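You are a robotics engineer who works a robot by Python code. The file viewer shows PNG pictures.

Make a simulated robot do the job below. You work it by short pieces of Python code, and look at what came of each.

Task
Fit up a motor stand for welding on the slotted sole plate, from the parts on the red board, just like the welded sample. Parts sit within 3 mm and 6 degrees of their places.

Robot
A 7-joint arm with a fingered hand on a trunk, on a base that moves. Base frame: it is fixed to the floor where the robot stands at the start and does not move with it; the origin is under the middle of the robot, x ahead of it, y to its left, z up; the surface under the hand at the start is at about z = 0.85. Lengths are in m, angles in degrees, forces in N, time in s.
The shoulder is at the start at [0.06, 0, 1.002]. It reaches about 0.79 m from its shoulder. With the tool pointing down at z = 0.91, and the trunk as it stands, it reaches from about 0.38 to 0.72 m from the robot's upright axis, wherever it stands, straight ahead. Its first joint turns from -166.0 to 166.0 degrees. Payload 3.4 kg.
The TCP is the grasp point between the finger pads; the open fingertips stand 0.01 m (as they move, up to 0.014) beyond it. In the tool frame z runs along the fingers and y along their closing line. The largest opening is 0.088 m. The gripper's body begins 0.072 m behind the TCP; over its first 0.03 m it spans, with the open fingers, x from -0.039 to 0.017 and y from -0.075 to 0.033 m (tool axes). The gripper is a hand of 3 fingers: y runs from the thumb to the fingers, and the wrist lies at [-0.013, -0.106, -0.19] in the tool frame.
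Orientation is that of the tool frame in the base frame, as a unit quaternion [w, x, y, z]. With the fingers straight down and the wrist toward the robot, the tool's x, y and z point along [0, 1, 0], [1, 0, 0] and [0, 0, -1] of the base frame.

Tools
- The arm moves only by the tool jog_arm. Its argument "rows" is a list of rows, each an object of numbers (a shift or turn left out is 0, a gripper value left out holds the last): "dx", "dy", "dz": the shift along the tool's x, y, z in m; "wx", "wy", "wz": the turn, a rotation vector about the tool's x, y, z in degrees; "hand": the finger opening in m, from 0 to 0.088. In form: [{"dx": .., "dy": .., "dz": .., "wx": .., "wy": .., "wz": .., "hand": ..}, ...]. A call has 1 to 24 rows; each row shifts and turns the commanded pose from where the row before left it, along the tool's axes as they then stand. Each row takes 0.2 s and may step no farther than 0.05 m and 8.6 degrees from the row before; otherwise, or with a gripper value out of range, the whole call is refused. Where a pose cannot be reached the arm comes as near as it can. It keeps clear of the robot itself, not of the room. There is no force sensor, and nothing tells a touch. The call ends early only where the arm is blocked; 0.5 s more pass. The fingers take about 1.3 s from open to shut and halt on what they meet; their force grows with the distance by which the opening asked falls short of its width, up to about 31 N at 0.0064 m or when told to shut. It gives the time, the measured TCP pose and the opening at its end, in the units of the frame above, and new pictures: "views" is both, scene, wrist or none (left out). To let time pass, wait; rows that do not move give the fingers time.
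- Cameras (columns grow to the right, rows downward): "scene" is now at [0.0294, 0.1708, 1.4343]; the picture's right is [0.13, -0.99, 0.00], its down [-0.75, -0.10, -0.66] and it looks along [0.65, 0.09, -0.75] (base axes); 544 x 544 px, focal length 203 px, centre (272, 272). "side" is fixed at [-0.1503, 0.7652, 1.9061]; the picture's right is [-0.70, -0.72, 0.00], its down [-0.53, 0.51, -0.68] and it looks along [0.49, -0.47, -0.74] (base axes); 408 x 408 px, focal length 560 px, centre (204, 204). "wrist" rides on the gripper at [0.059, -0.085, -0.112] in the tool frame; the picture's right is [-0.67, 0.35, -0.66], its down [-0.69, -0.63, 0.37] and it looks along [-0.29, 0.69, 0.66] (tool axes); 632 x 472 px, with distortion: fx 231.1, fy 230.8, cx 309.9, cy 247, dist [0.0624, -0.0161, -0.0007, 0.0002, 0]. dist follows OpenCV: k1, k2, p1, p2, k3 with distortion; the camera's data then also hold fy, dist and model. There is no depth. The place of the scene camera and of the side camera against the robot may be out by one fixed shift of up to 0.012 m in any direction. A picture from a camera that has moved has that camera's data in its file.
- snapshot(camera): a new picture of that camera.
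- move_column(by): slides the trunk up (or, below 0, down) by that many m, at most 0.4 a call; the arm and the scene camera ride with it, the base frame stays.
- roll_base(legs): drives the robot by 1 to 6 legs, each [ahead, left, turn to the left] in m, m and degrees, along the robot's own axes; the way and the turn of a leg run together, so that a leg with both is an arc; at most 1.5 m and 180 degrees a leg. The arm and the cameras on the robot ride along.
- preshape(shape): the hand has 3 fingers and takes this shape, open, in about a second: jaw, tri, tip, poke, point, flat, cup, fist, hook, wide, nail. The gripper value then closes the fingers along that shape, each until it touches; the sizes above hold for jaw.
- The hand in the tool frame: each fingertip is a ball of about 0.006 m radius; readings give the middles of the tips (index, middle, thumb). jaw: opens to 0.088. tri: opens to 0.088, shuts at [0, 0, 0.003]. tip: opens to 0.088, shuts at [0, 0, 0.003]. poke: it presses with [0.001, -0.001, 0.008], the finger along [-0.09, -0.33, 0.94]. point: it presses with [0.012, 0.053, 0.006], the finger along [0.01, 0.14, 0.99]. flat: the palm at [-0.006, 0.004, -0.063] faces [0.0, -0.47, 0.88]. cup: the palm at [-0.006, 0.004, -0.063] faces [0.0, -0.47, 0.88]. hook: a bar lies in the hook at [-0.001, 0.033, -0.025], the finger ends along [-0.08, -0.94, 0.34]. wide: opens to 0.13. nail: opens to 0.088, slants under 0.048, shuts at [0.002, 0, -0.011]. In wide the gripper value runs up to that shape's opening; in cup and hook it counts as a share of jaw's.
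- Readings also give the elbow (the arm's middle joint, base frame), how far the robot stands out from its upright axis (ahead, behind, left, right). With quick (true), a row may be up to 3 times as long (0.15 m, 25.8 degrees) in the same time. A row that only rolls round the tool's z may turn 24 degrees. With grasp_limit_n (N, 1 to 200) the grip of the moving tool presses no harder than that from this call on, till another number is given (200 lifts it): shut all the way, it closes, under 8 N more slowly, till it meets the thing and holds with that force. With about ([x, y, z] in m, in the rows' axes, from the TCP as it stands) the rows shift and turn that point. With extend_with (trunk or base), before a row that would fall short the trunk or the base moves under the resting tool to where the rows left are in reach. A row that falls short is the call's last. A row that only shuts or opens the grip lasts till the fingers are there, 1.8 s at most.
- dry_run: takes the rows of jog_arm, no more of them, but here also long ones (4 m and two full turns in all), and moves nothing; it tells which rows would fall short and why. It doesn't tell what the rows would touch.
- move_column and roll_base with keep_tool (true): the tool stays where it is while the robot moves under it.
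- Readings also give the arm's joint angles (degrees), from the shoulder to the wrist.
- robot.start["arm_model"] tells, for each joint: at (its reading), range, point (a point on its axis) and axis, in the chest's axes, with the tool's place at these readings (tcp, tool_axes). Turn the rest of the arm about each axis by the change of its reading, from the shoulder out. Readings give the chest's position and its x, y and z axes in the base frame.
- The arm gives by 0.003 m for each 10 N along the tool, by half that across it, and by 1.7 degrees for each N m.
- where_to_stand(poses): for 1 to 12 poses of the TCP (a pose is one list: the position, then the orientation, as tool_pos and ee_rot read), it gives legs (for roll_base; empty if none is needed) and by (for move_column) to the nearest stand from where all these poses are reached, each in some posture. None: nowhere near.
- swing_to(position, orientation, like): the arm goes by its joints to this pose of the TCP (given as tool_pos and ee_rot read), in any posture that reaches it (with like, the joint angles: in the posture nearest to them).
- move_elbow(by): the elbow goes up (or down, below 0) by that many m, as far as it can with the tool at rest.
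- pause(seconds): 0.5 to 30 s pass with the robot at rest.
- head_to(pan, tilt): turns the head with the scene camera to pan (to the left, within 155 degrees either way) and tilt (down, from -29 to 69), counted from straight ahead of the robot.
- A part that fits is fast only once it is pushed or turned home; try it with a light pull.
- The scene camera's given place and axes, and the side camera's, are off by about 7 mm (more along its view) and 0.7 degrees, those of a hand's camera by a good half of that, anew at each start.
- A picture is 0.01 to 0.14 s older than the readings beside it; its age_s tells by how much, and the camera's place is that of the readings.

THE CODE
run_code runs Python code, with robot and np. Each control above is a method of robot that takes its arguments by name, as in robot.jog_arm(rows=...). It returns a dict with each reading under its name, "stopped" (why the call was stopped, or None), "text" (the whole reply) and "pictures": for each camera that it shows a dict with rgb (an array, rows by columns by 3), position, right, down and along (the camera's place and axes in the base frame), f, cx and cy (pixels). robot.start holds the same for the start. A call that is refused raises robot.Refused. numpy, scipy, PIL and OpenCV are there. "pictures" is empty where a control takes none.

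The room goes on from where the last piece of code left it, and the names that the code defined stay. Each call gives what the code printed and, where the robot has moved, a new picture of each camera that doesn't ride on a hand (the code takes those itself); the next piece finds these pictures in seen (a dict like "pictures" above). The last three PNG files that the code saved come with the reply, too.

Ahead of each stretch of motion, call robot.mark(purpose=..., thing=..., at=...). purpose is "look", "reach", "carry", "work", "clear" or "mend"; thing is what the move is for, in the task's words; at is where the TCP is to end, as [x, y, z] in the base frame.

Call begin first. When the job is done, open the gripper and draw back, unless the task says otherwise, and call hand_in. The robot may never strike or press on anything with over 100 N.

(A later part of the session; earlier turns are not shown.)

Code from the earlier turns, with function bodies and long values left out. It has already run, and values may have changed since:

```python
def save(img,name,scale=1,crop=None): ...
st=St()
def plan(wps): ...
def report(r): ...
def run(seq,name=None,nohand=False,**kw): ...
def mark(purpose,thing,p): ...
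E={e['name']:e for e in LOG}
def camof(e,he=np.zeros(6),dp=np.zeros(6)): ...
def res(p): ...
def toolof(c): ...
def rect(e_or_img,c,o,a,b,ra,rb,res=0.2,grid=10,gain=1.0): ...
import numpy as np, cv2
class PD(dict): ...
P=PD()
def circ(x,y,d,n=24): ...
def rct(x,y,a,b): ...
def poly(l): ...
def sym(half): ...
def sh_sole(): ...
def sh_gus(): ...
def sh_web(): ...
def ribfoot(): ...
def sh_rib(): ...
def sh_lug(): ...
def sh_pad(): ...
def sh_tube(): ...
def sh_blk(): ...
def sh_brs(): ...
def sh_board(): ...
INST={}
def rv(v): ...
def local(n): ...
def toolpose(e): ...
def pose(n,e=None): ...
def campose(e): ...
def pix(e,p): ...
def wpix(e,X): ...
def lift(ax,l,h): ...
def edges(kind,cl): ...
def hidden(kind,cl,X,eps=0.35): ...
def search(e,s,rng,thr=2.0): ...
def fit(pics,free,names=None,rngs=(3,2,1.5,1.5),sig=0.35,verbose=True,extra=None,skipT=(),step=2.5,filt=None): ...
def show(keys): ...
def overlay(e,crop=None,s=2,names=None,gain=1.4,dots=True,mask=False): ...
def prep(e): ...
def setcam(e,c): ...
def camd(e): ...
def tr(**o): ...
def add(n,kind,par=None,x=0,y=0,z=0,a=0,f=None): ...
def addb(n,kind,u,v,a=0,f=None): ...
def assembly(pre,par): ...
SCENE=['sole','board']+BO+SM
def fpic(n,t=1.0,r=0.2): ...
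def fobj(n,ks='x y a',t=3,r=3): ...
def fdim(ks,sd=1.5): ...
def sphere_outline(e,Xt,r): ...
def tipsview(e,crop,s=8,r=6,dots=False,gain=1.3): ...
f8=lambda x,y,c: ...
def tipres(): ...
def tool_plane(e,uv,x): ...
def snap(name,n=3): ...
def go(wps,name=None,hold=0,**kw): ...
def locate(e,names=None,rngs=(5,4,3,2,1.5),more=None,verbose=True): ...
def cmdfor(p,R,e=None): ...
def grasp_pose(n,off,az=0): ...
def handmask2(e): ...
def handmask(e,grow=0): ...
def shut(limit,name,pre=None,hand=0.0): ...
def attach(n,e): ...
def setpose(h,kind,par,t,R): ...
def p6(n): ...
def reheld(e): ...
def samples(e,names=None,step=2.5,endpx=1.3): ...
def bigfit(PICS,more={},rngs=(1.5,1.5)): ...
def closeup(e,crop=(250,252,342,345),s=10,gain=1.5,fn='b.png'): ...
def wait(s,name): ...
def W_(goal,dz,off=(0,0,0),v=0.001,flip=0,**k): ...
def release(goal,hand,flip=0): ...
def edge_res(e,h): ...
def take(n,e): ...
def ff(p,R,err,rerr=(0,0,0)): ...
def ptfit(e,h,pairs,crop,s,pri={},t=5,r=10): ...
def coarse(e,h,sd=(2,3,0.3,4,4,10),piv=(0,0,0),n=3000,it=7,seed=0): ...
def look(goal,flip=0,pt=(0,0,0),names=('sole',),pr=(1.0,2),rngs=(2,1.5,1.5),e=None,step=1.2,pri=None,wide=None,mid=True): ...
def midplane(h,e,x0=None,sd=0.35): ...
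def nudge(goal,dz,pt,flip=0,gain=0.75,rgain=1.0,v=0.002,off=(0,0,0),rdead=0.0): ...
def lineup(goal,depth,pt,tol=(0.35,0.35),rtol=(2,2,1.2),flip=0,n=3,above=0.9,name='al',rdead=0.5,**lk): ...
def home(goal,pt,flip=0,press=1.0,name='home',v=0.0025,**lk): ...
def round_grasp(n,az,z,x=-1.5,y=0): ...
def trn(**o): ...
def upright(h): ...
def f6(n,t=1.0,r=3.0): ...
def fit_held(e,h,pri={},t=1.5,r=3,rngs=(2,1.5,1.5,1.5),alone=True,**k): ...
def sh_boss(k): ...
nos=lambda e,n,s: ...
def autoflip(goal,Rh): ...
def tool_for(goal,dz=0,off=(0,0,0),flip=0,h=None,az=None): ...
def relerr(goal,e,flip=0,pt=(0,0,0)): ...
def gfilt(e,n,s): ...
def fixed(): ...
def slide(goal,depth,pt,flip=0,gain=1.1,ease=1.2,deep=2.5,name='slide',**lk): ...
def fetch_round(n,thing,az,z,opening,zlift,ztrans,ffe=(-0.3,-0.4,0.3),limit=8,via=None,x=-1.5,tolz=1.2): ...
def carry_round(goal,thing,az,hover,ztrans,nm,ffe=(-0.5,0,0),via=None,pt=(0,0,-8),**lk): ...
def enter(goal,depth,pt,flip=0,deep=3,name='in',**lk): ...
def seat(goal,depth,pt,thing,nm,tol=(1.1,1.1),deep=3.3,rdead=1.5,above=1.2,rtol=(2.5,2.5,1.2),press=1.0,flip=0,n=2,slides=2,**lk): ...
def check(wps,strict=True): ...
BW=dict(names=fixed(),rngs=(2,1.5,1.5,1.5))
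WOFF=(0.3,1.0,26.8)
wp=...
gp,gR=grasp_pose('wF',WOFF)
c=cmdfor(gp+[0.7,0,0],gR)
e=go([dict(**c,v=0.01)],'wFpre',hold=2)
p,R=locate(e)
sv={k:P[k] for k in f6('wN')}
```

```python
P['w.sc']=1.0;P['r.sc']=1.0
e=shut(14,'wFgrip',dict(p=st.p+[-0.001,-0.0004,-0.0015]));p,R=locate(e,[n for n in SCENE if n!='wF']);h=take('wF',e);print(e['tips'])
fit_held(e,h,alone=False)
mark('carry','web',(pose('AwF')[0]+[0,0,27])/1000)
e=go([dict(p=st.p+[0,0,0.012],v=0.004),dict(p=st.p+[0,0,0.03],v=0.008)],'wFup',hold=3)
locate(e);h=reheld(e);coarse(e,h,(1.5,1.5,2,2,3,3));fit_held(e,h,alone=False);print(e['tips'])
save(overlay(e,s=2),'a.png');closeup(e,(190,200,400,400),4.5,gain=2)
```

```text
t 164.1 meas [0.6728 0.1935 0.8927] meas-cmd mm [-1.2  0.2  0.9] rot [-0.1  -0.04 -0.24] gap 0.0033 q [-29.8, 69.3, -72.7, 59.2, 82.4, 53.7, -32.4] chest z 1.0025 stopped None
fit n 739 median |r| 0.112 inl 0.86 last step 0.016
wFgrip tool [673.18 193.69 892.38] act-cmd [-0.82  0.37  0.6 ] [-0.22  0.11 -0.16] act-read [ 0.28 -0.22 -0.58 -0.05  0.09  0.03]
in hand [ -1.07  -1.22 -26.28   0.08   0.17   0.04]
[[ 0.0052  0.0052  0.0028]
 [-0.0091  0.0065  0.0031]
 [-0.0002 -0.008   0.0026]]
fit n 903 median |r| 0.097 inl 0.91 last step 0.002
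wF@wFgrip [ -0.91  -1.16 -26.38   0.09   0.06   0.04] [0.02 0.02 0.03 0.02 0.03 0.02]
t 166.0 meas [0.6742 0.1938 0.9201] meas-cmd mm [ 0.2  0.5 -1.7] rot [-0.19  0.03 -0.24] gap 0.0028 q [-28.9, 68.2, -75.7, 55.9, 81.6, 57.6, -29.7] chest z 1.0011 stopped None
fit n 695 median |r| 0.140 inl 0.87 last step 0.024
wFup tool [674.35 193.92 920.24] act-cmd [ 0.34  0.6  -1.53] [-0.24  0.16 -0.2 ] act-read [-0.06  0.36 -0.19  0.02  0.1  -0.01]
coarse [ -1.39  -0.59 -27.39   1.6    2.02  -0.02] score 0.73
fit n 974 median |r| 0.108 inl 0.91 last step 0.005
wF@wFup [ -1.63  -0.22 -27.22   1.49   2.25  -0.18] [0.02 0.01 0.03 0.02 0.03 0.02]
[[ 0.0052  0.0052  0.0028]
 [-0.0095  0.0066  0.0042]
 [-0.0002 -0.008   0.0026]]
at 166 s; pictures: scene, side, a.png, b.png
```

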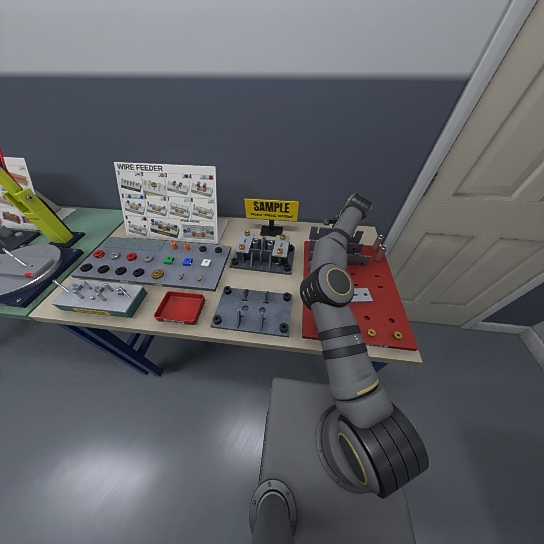

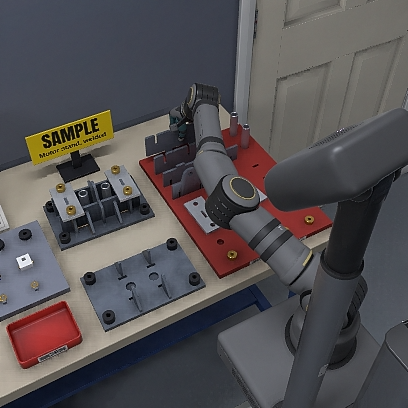

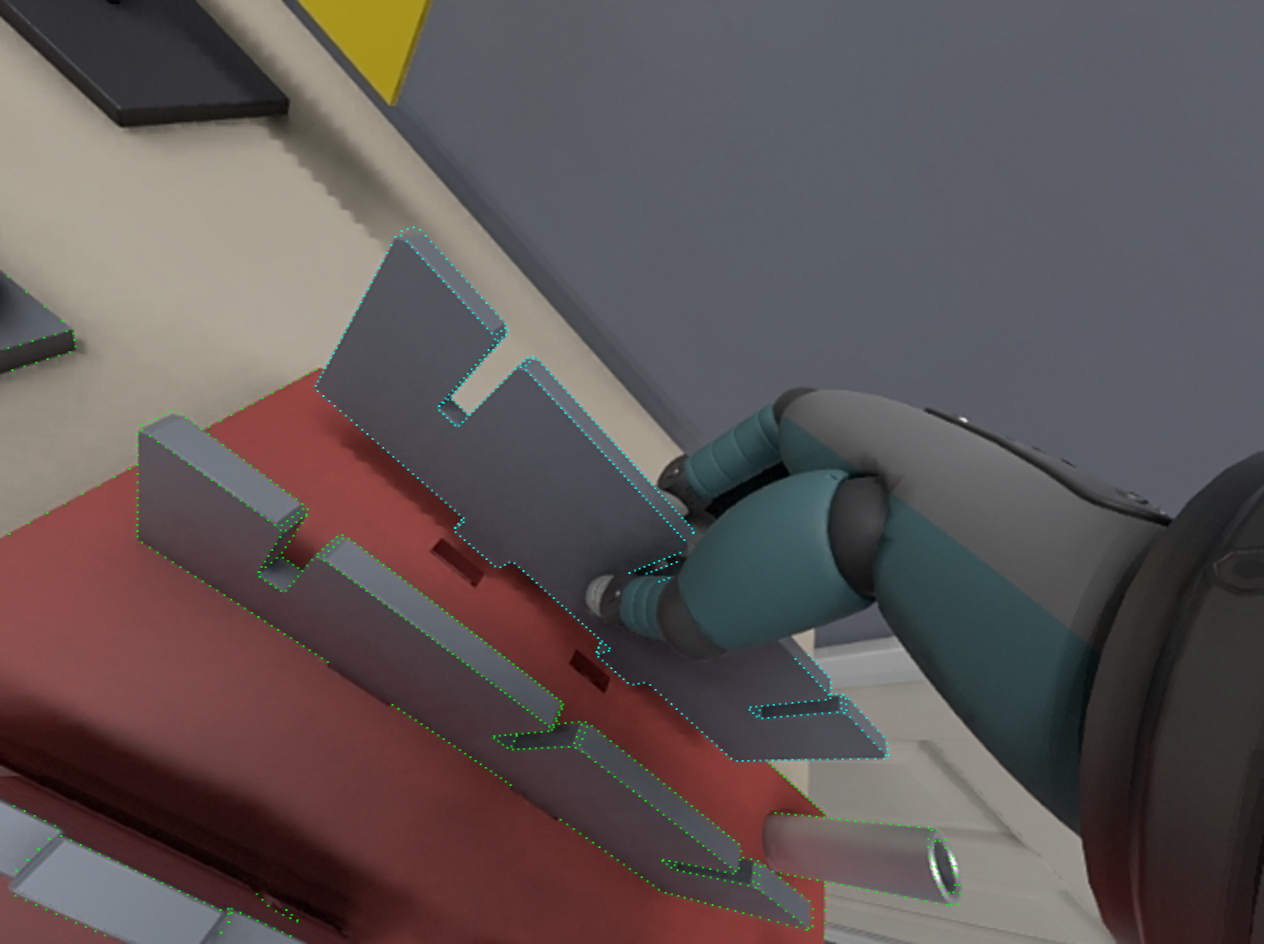

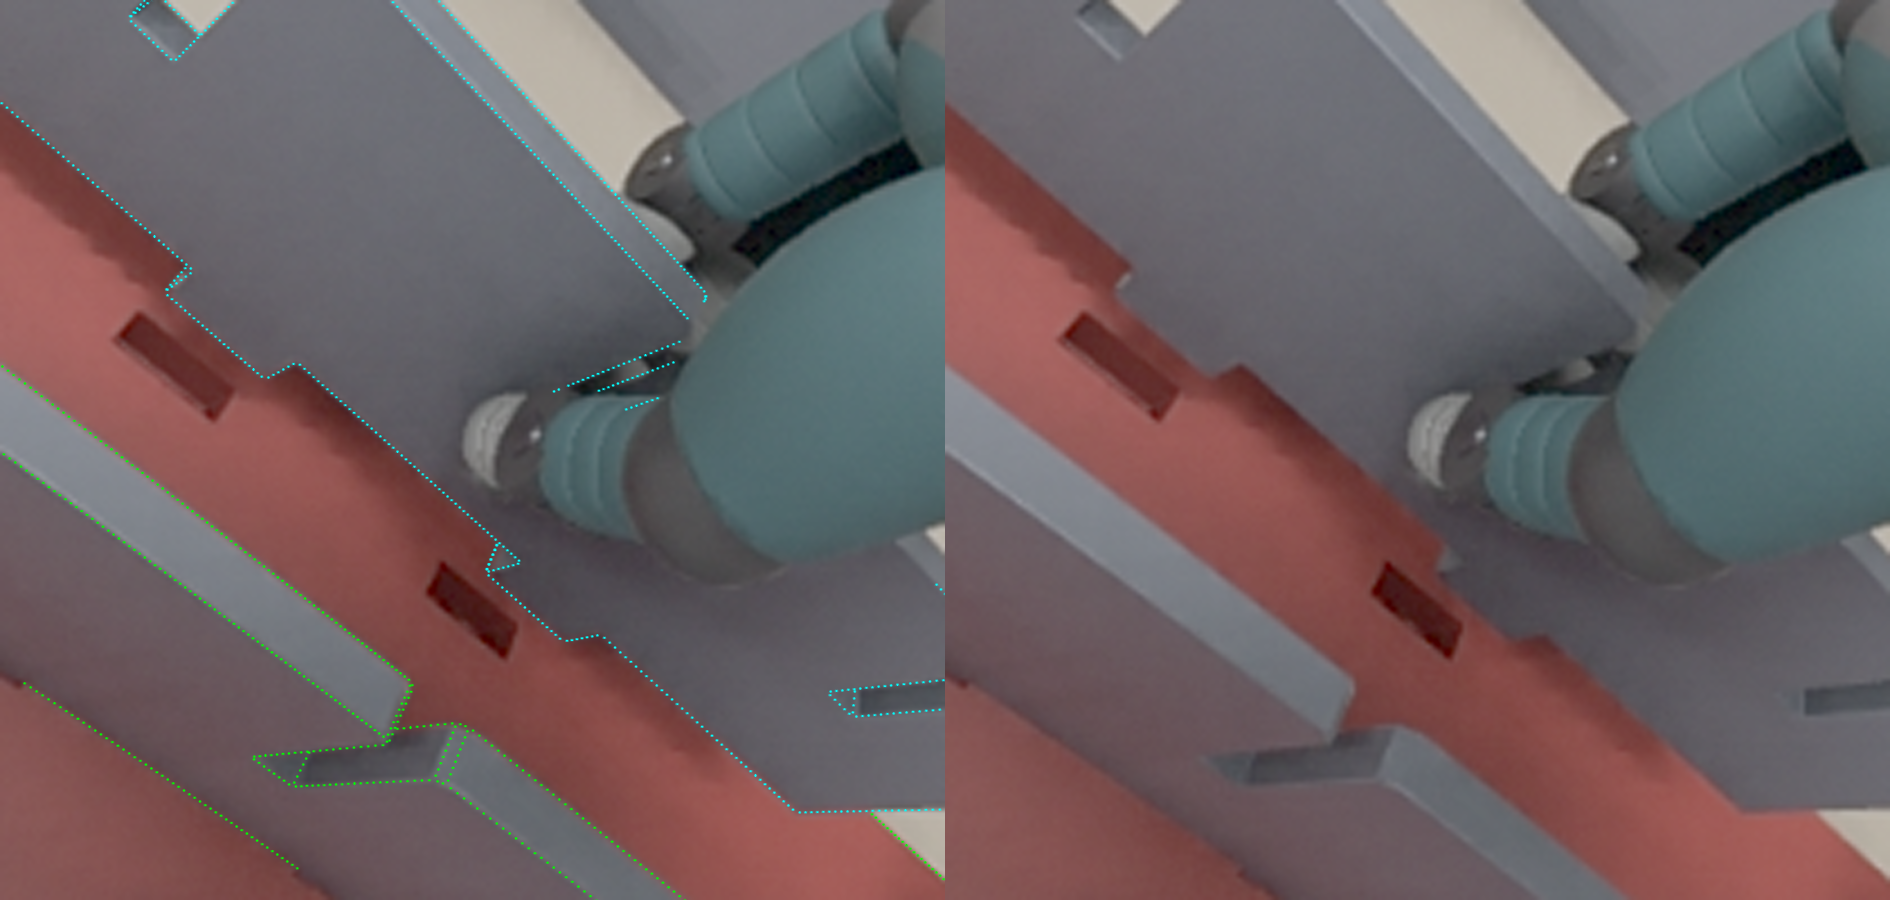

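```python
fit([e],{**f6(h,0.5,1),'w.td':(9,1),'w.tw':(20,0.5)},names=[h],rngs=(1.5,1.5),step=1.2);show(['w.td','w.tw'])
st.mid=None;st.pri={}
c=ff(*tool_for('AwF',9+7,(-5,0,0)),(-0.5,0.5,-1.2))
wp=[dict(p=[st.p[0]-0.003,st.p[1],1.003],v=0.02,r=0.025),dict(p=[0.47,0.33,1.003],v=0.032,r=0.06),dict(p=[c['p'][0],c['p'][1],0.985],R=c['R'],v=0.028,r=0.025),dict(p=c['p']+[0,0,0.025],v=0.015),dict(**c,v=0.009)]
check(wp);mark('carry','web',tool_for('AwF')[0]/1000)
e=go(wp,'wFhov',hold=5)
WW=dict(names=fixed(),wide=(1.5,1.5,2,2,3,3),step=2,rngs=(2,1.5,1.5))
def tabs(goal,flip=0,pts=((0,35,-9),(0,-35,-9))): print('   tabs',[np.round(relerr(goal,st.e,flip,p)[0],2) for p in pts])
look('AwF',pt=(0,0,-9),**WW);tabs('AwF');print(e['tips']);save(overlay(e,s=2),'a.png')
```

```text
fit n 977 median |r| 0.113 inl 0.91 last step 0.009
w.td=8.99(0.09)  w.tw=19.80(0.13)
24 rows: every row is in reach
t 173.5 meas [0.3658 0.4662 0.907 ] meas-cmd mm [-1.8  1.6  2.3] rot [0.06 0.17 0.22] gap 0.002 q [-67.4, 8.7, -16.8, 118.9, -49.1, 38.3, 86.9] chest z 1.0014 stopped None
wFhov tool [366.15 466.85 906.45] act-cmd [-1.5   2.28  1.78] [-0.09  0.26  0.12] med 0.15
coarse [ -2.47   1.67 -29.     5.11   3.18  -0.94] score 0.63
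fit n 606 median |r| 0.107 inl 0.88 last step 0.002
in hand [ -2.65   1.76 -28.75   4.81   3.25  -1.25] sd [0.03 0.02 0.03 0.02 0.04 0.02] pinch plane -1.14 | off [-7.33  4.16 17.38] rot [ 3.21  1.3  -0.91]
   tabs [array([-6.75,  4.1 , 19.33]), array([-7.9 ,  4.22, 15.42])]
[[ 0.0072  0.0051  0.0031]
 [-0.0104  0.005   0.0031]
 [ 0.0003 -0.008   0.0023]]
at 174 s; pictures: scene, side, a.png
```

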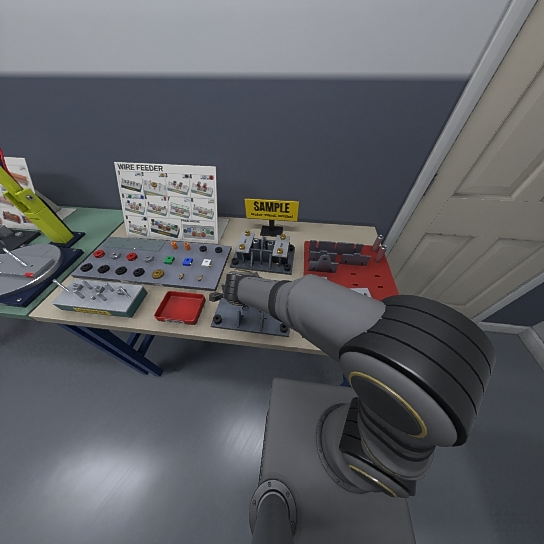

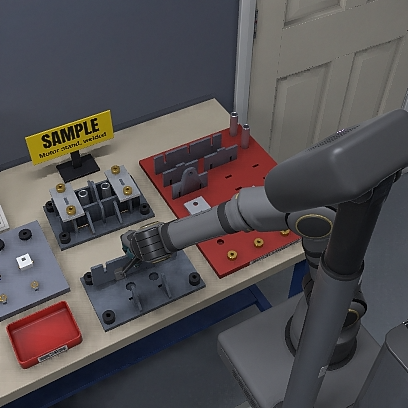

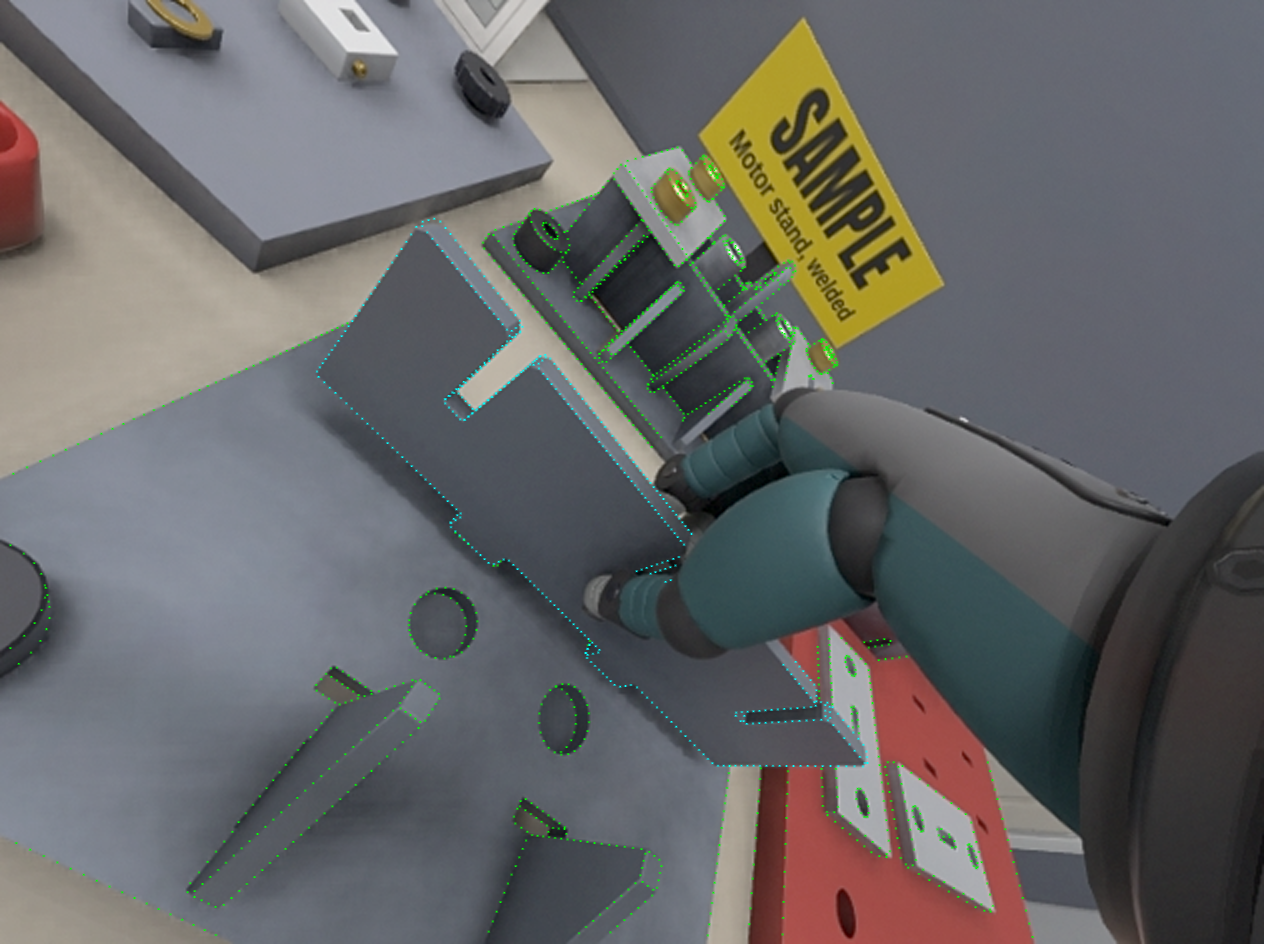

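```python
import inspect
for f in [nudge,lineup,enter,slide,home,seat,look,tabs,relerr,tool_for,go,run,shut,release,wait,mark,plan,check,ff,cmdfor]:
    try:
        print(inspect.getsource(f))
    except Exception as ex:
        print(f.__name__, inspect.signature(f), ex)
print(st.p, st.hand, st.held, st.pri, st.mid)
```

```text
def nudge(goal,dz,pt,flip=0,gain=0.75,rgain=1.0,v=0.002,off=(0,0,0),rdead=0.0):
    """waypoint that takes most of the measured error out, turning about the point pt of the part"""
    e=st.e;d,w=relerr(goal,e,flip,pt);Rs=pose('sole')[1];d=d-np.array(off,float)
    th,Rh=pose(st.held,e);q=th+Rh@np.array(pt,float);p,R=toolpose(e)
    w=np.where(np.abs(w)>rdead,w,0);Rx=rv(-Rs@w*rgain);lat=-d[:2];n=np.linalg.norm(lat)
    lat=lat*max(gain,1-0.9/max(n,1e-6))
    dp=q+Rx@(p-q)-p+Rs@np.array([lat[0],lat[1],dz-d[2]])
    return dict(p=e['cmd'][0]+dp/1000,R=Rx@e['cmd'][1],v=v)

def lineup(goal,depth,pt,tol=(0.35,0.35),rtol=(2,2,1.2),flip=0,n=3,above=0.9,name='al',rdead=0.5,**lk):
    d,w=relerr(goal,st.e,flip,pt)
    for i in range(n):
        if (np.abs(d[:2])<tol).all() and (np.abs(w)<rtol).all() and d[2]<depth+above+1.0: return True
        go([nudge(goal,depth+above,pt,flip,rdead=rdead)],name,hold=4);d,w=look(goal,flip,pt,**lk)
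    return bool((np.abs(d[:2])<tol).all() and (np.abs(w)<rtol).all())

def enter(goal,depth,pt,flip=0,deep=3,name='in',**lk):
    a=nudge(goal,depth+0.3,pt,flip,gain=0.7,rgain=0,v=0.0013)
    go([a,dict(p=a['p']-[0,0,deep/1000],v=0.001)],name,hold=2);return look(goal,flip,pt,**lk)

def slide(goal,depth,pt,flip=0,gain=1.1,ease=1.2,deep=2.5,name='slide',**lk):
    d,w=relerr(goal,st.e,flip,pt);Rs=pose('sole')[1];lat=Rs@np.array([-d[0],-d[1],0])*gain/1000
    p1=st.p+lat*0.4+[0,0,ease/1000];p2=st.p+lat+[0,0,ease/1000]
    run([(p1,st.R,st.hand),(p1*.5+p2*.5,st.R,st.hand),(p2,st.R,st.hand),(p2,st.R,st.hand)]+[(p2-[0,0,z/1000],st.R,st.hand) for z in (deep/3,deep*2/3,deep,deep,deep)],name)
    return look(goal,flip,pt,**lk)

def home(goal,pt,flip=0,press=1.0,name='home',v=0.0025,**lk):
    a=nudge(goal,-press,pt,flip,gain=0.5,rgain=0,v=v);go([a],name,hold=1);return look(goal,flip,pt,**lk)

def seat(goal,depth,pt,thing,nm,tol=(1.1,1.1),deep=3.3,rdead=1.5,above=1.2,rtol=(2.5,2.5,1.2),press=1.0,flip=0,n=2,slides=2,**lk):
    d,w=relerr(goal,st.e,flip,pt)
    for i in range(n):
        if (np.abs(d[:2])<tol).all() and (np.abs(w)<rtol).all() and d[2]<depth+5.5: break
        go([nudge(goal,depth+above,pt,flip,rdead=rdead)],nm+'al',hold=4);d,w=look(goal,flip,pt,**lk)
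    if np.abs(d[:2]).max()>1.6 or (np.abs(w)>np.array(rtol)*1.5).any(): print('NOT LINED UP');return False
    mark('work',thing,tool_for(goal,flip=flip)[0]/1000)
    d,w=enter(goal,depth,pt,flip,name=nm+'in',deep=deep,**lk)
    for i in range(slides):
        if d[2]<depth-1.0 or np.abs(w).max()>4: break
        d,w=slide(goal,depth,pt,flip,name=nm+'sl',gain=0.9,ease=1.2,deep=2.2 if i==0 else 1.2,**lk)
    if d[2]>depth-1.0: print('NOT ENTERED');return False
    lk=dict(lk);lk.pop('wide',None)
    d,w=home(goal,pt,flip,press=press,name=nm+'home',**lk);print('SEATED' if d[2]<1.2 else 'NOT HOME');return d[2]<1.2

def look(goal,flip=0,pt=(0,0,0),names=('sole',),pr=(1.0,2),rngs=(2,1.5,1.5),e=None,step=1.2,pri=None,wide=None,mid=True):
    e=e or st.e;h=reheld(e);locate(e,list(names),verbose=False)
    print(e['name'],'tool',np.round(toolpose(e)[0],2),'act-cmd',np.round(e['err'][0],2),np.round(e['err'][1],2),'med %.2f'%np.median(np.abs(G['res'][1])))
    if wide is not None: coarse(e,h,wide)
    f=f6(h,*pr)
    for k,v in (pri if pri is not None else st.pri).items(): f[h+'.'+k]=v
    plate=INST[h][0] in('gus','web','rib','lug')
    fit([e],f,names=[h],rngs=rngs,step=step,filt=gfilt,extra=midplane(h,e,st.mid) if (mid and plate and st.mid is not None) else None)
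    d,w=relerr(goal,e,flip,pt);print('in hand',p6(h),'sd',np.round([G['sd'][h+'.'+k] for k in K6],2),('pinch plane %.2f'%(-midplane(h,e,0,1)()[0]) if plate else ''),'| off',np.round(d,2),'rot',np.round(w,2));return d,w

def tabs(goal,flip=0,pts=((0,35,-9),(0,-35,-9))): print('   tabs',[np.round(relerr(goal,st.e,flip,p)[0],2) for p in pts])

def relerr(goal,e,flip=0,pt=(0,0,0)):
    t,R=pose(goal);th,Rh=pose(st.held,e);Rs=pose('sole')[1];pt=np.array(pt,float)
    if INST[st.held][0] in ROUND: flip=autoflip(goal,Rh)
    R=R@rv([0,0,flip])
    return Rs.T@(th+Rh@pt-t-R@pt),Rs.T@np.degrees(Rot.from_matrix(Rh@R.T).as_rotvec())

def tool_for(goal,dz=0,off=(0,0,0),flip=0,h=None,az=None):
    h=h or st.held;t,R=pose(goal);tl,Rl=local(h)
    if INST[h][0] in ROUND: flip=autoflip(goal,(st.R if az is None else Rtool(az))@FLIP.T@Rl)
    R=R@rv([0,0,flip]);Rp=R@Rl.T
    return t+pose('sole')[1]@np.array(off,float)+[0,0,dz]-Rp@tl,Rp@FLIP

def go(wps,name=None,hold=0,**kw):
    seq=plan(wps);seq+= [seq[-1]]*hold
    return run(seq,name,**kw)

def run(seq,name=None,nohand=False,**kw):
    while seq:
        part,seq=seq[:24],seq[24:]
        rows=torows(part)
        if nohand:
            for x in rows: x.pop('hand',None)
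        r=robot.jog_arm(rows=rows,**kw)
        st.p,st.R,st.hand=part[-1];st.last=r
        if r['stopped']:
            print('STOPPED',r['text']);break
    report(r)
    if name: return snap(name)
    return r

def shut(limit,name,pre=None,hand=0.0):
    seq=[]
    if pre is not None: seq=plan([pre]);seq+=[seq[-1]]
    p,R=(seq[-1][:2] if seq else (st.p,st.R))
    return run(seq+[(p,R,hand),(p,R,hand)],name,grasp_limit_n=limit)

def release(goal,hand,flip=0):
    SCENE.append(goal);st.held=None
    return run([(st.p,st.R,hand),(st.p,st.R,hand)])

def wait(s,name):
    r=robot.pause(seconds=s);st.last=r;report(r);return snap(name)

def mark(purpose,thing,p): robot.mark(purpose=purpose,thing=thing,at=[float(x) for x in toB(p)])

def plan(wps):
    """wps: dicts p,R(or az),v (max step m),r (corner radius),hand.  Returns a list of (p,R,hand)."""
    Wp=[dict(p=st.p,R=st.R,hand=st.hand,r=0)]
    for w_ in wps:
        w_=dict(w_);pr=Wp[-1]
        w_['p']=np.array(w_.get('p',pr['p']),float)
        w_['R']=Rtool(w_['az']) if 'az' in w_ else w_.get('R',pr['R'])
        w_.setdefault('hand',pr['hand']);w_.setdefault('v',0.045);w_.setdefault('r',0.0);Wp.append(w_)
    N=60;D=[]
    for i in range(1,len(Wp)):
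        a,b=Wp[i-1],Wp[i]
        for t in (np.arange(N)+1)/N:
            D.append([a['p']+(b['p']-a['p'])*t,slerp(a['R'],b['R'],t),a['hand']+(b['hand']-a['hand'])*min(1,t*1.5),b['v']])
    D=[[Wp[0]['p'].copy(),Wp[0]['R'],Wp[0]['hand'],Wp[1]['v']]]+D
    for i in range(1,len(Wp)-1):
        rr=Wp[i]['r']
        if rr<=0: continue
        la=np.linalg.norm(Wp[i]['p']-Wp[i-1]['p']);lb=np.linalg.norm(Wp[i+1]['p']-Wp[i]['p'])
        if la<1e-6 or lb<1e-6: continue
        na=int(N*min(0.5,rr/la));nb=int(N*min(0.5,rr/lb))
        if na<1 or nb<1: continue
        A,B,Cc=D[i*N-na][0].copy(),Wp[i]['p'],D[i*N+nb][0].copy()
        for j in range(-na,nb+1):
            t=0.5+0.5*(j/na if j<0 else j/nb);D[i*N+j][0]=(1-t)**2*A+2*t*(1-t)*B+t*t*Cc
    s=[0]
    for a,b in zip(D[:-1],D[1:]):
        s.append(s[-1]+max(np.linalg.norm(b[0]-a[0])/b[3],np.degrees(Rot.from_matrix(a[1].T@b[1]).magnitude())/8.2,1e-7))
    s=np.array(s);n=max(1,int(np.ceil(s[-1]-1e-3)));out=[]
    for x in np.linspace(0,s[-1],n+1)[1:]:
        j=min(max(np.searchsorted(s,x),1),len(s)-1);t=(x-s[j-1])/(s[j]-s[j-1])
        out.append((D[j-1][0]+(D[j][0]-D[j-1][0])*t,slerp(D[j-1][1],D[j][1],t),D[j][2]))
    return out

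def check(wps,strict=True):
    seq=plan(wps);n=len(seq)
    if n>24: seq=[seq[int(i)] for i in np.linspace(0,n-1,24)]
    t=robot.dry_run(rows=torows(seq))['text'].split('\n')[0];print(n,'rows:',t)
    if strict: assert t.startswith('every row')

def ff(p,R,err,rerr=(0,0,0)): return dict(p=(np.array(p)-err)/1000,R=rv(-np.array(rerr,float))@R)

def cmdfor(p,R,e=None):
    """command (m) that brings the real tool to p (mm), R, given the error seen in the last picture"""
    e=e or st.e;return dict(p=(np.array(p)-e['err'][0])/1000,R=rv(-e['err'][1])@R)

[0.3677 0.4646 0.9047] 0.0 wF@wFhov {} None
at 174 s; pictures: none, as the robot has not moved
```

```python
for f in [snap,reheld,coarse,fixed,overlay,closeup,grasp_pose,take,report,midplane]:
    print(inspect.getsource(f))
e=snap('wFhov2')
d,w=look('AwF',0,(0,0,-9),**WW);tabs('AwF')
overlay(e)
```

```text
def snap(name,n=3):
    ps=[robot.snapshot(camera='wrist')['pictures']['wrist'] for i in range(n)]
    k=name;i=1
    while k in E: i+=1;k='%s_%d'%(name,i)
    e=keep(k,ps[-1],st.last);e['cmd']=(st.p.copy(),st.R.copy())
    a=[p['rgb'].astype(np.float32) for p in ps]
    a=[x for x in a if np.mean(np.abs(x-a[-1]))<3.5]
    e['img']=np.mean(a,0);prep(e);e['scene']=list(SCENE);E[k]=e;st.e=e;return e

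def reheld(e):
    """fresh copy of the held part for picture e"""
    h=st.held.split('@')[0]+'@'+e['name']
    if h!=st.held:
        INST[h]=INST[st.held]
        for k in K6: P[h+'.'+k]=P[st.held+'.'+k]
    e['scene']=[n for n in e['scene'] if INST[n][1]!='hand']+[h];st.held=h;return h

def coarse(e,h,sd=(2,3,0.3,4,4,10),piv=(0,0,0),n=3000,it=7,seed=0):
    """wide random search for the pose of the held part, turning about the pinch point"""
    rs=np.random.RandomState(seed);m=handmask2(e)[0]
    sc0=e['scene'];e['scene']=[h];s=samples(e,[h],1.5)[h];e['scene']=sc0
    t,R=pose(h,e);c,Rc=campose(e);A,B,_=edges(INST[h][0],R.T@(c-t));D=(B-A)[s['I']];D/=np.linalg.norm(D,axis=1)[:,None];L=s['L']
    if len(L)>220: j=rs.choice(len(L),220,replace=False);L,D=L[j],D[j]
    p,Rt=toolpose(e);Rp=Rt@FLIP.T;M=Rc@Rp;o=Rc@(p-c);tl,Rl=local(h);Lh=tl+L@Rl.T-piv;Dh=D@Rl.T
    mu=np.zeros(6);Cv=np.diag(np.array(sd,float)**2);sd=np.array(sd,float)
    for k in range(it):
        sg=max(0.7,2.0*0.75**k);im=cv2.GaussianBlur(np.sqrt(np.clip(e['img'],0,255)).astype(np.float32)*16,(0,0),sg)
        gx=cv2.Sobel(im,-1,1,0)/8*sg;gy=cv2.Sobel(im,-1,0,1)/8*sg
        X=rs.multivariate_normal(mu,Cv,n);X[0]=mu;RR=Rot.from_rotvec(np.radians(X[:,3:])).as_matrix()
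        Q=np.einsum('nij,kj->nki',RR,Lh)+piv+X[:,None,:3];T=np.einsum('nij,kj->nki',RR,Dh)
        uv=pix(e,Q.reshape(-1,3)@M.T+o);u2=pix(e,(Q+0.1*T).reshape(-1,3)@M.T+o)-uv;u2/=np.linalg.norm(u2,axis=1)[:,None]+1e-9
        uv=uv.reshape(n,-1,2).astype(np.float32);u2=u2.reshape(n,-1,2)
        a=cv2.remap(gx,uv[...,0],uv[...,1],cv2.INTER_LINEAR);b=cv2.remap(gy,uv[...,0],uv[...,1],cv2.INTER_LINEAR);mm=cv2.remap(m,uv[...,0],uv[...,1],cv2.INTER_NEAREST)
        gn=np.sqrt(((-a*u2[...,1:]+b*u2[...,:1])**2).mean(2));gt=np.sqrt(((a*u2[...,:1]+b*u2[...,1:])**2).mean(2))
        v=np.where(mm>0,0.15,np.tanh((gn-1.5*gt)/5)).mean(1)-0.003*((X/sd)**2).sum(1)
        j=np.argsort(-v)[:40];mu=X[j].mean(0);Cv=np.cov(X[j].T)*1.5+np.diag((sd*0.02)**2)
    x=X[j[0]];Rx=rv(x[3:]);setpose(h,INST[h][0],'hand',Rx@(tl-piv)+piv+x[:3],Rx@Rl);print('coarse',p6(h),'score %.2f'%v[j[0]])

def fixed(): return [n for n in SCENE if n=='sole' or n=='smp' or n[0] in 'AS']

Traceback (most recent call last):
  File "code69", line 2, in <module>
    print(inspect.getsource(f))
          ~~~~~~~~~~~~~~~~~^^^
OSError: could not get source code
at 174 s; pictures: none, as the robot has not moved
```

```python
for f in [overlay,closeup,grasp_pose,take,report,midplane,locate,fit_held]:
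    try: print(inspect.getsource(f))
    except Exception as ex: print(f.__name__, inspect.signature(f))
e=snap('wFhov2')
d,w=look('AwF',0,(0,0,-9),**WW);tabs('AwF')
overlay(e)
```

```text
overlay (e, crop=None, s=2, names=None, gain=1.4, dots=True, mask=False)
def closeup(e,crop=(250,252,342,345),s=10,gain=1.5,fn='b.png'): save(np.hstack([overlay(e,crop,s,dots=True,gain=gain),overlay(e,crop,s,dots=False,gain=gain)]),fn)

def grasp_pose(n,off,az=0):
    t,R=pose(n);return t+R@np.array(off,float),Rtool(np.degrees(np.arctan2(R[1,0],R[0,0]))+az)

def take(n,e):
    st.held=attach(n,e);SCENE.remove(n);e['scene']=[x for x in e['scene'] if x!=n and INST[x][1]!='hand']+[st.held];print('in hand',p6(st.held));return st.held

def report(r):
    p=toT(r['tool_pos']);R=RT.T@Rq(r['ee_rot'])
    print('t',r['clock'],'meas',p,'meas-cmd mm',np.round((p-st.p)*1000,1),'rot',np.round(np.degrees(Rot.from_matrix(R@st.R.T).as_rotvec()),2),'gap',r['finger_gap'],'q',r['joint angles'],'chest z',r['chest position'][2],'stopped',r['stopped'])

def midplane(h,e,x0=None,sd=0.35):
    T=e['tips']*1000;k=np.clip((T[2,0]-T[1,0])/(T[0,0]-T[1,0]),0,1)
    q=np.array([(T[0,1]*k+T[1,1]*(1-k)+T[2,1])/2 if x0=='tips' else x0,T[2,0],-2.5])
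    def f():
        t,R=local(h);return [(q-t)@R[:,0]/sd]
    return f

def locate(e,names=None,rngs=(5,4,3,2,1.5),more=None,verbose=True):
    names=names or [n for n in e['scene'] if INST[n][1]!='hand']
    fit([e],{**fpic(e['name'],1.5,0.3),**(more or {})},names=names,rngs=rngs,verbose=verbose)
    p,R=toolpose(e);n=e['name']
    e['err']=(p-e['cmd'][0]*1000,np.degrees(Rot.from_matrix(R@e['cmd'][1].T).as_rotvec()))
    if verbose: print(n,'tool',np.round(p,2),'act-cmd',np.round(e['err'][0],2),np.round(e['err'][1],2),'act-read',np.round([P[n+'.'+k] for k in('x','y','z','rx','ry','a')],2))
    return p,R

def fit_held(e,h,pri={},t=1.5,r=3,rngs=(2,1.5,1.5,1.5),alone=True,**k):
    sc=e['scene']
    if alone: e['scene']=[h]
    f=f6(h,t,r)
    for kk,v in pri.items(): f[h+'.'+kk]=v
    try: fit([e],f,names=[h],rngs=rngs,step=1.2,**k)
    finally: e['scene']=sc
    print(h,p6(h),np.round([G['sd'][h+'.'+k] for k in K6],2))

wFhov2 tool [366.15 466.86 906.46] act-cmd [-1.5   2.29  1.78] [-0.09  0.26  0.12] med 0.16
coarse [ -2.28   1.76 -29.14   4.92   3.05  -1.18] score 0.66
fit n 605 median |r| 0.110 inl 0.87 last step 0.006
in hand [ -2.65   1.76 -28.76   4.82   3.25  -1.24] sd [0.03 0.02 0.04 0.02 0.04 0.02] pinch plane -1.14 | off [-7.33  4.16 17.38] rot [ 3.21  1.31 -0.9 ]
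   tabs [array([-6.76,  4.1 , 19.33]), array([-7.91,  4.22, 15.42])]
at 174 s; pictures: none, as the robot has not moved
```

```python
save(overlay(e,s=2),'a.png');save(overlay(e,s=2,dots=False),'b.png')
print({k:round(v,2) for k,v in P.items() if '.' in k and k.split('.')[0] in('w','s','r','l','g','p','t')})
for n in ['AgFL','AgFR','AgNL','AgNR','AwF','AwN','ArL','ArR','Alug','ApL','ApR','AtL','AtR']: print(n,p6(n),INST[n])
```

```text
{'g.a': 17.9, 'g.b': 19.85, 'g.h': 49.85, 'g.tw': 18, 'g.td': 9, 'g.tc': 0.3, 'g.tcz': 0.3, 'g.top': 5.69, 'g.toe': 7.88, 'g.ch': 0.3, 'w.L': 199.62, 'w.h': 59.7, 'w.sw': 6.78, 'w.sd': 30.37, 'w.s': 69.95, 'w.tw': 19.8, 'w.td': 8.99, 'w.tc': 0.1, 'w.tcz': 0.1, 'w.sc': 1.0, 'r.L': 99.74, 'r.h': 60.19, 'r.sw': 6.79, 'r.sd': 30.75, 'r.sc': 1.0, 'r.tw': 25.19, 'r.th': 7.81, 'r.tc': 0.1, 'l.a': 7.89, 'l.h': 34.98, 'l.b': 15.89, 'l.h2': 28.16, 'l.c': 23.91, 'l.hz': 19.25, 'l.hd': 13.95, 'p.t': 7.87, 'p.L': 109.91, 'p.W': 51.77, 'p.sl': 24.93, 'p.sw': 6.87, 'p.hu': 40.03, 'p.hd': 12.85}
AgFL [ 0.  0.  0.  0.  0. 90.] ('gus', 'sole', <function assembly.<locals>.<lambda> at 0x7fd37909ca40>)
AgFR [ 0.  0.  0.  0.  0. 90.] ('gus', 'sole', <function assembly.<locals>.<lambda> at 0x7fd37909cc20>)
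AgNL [  0.   0.   0.   0.   0. -90.] ('gus', 'sole', <function assembly.<locals>.<lambda> at 0x7fd37909cea0>)
AgNR [  0.   0.   0.   0.   0. -90.] ('gus', 'sole', <function assembly.<locals>.<lambda> at 0x7fd37909d080>)
AwF [0. 0. 0. 0. 0. 0.] ('web', 'sole', <function assembly.<locals>.<lambda> at 0x7fd37909c9a0>)
AwN [0. 0. 0. 0. 0. 0.] ('web', 'sole', <function assembly.<locals>.<lambda> at 0x7fd37909ce00>)
ArL [ 0.  0.  0.  0.  0. 90.] ('rib', 'sole', <function assembly.<locals>.<lambda> at 0x7fd37909d260>)
ArR [ 0.  0.  0.  0.  0. 90.] ('rib', 'sole', <function assembly.<locals>.<lambda> at 0x7fd37909d440>)
Alug [ 0.  0.  0.  0.  0. 90.] ('lug', 'sole', None)
ApL [0. 0. 0. 0. 0. 0.] ('pad', 'sole', <function assembly.<locals>.<lambda> at 0x7fd37909d300>)
ApR [0. 0. 0. 0. 0. 0.] ('pad', 'sole', <function assembly.<locals>.<lambda> at 0x7fd37909d4e0>)
AtL [0. 0. 0. 0. 0. 0.] ('tube', 'sole', <function assembly.<locals>.<lambda> at 0x7fd37909d3a0>)
AtR [0. 0. 0. 0. 0. 0.] ('tube', 'sole', <function assembly.<locals>.<lambda> at 0x7fd37909d580>)
at 174 s; pictures: a.png, b.png
```

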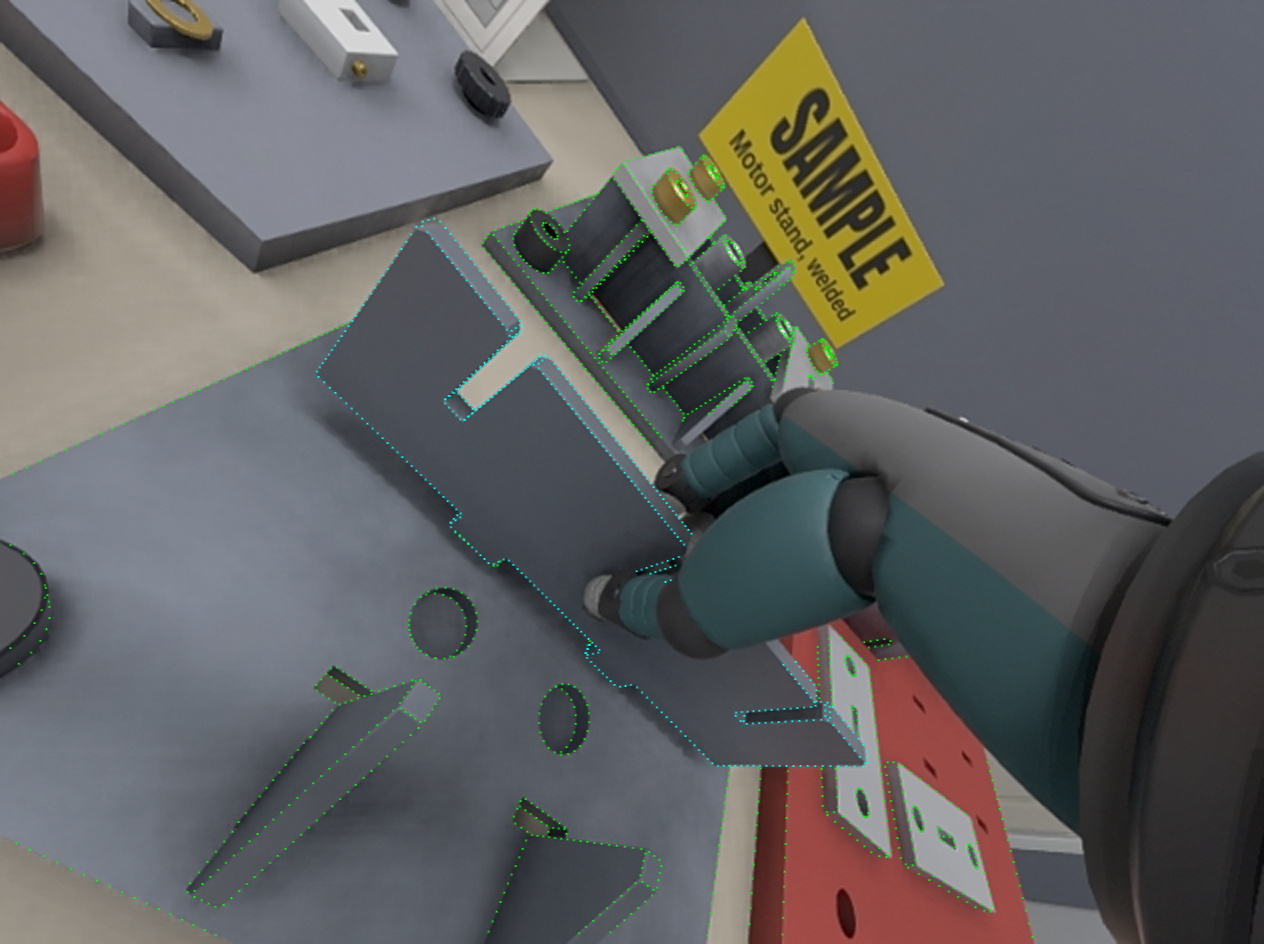

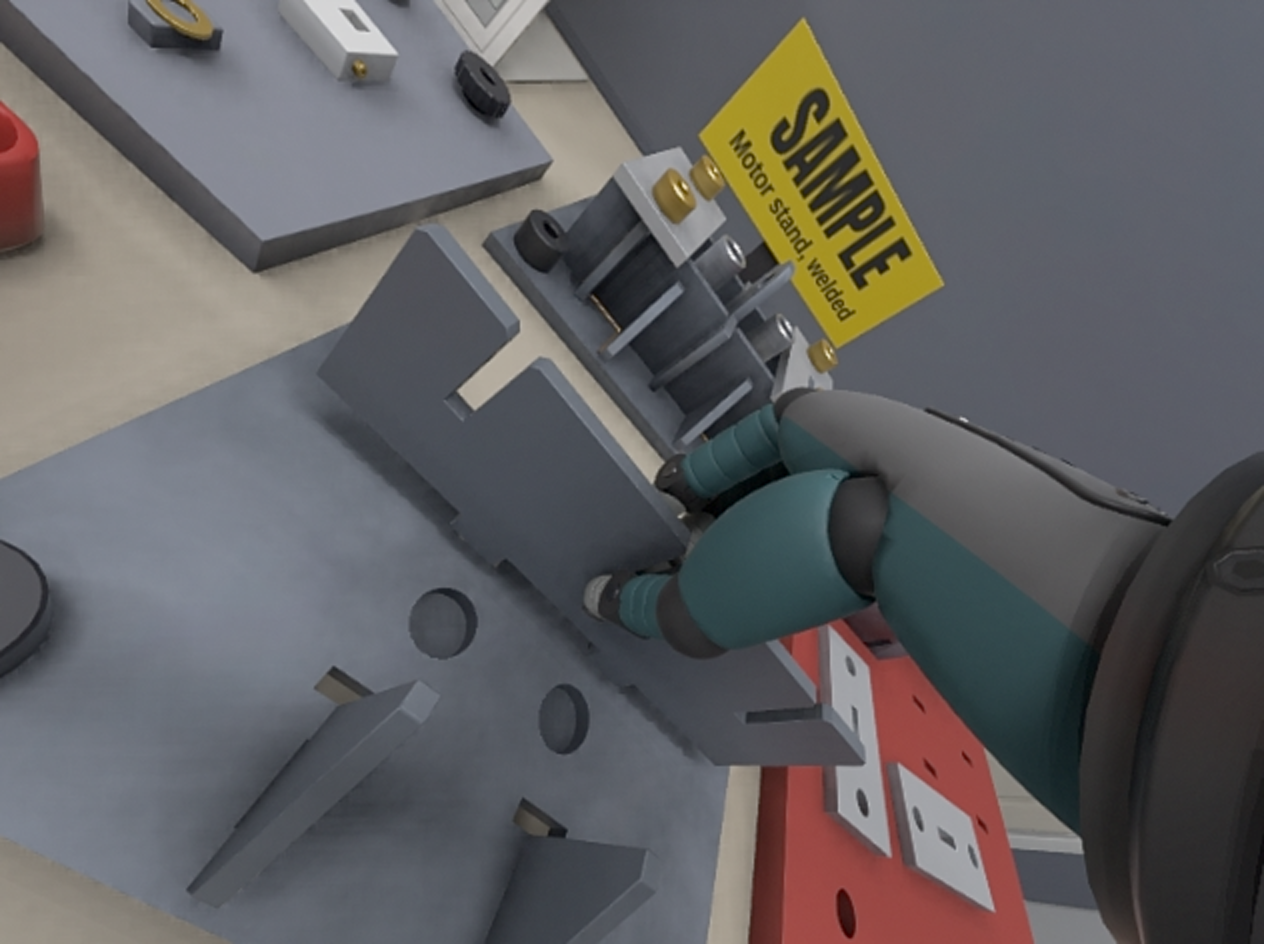

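```python
print([ (k,round(v,2)) for k,v in P.items() if k.split('.')[0] in('so','sole','S')][:40])
mark('carry','web',tool_for('AwF')[0]/1000)
a=nudge('AwF',11.8,(0,0,-9),0,v=0.003,off=(-0.3,0,0))
go([a],'wFal',hold=4)
d,w=look('AwF',0,(0,0,-9),**WW);tabs('AwF')
```

```text
[('so.W', 150.07), ('so.L', 240), ('so.hu', 56.04), ('so.hv', 102.02), ('so.hd', 16.5), ('so.wu', 30.0), ('so.wv', 35.03), ('so.sw', 6.55), ('so.wl', 20.56), ('so.gu', 51.61), ('so.gv', 34.99), ('so.gl', 18.53), ('so.tv', 28.03), ('so.td', 22.53), ('so.t', 9.85), ('so.tz', 7.87), ('sole.x', 341.59), ('sole.y', 464.55), ('sole.z', 860.23), ('sole.a', -0.93), ('sole.rx', 0.0), ('sole.ry', 0.0)]
t 175.0 meas [0.3725 0.4651 0.9003] meas-cmd mm [-0.5  2.1  1.1] rot [ 0.01  0.19 -0.34] gap 0.002 q [-67.9, 11.1, -16.8, 117.8, -51.6, 39.6, 87.8] chest z 1.0014 stopped None
wFal tool [371.48 464.84 900.35] act-cmd [-1.56  1.92  1.2 ] [-0.05  0.19 -0.29] med 0.15
coarse [ -2.18   0.54 -28.93   4.76   2.62  -2.45] score 0.69
fit n 581 median |r| 0.101 inl 0.90 last step 0.004
in hand [ -2.54   0.76 -28.73   4.66   3.04  -2.65] sd [0.03 0.02 0.04 0.02 0.04 0.02] pinch plane -1.09 | off [-0.92 -0.88 11.33] rot [-0.1  -0.29 -1.8 ]
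   tabs [array([ 0.18, -0.9 , 11.27]), array([-2.01, -0.86, 11.38])]
at 175 s; pictures: scene, side
```

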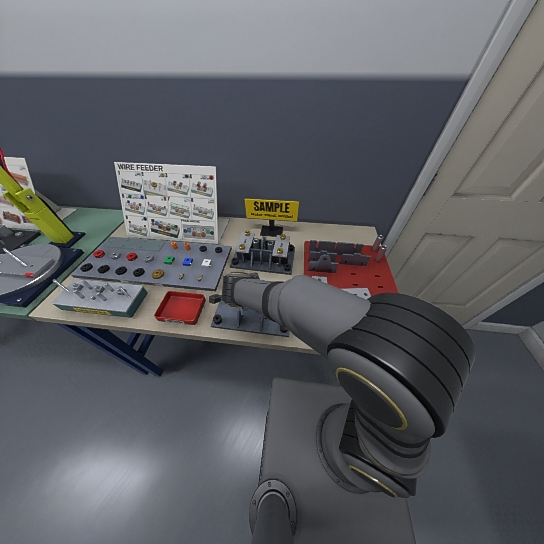

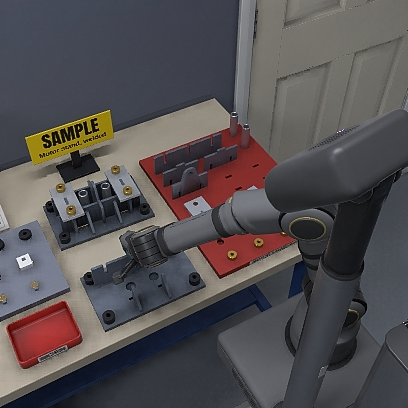

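```python
e=st.e;save(overlay(e,crop=(130,90,470,400),s=4),'a.png');save(overlay(e,crop=(130,90,470,400),s=4,dots=False,gain=1.8),'b.png')
for k in ['wFhov','wFal']: print(np.round(E[k]['tips']*1000,2).tolist())
print(st.last['text'])
```

```text
[[7.2, 5.1, 3.1], [-10.4, 5.0, 3.1], [0.3, -8.0, 2.3]]
[[5.4, 5.9, 2.2], [-10.4, 5.0, 3.1], [-0.2, -7.8, 1.2]]
clock: 175.0
tool_pos: [0.4802, 0.3528, 0.9003]
ee_rot: [0.048, 0.793, 0.607, -0.015]
finger_gap: 0.002
shape: jaw
fingertips: [[0.0054, 0.0059, 0.0022], [-0.0104, 0.005, 0.0031], [-0.0002, -0.0078, 0.0012]]
joint angles: [-67.9, 11.1, -16.8, 117.8, -51.6, 39.6, 87.8]
elbow: [0.15, 0.2342, 1.25]
joints allow a turn about the tool's z of: [140.0, -30.0]
trunk travel left (down, up): [-0.475, 0.115]
robot x, y, heading: [0.0363, 0.1941, -15.5]
stands out: [0.428, 0.264, 0.359, 0.28]
chest position: [0.0316, 0.1946, 1.0014]
chest axes: [[0.9647, -0.2635, 0.0002], [0.2635, 0.9647, -0.0012], [0.0001, 0.0012, 1.0]]
head pan, tilt: [7.6, 48.8]
at 175 s; pictures: a.png, b.png
```

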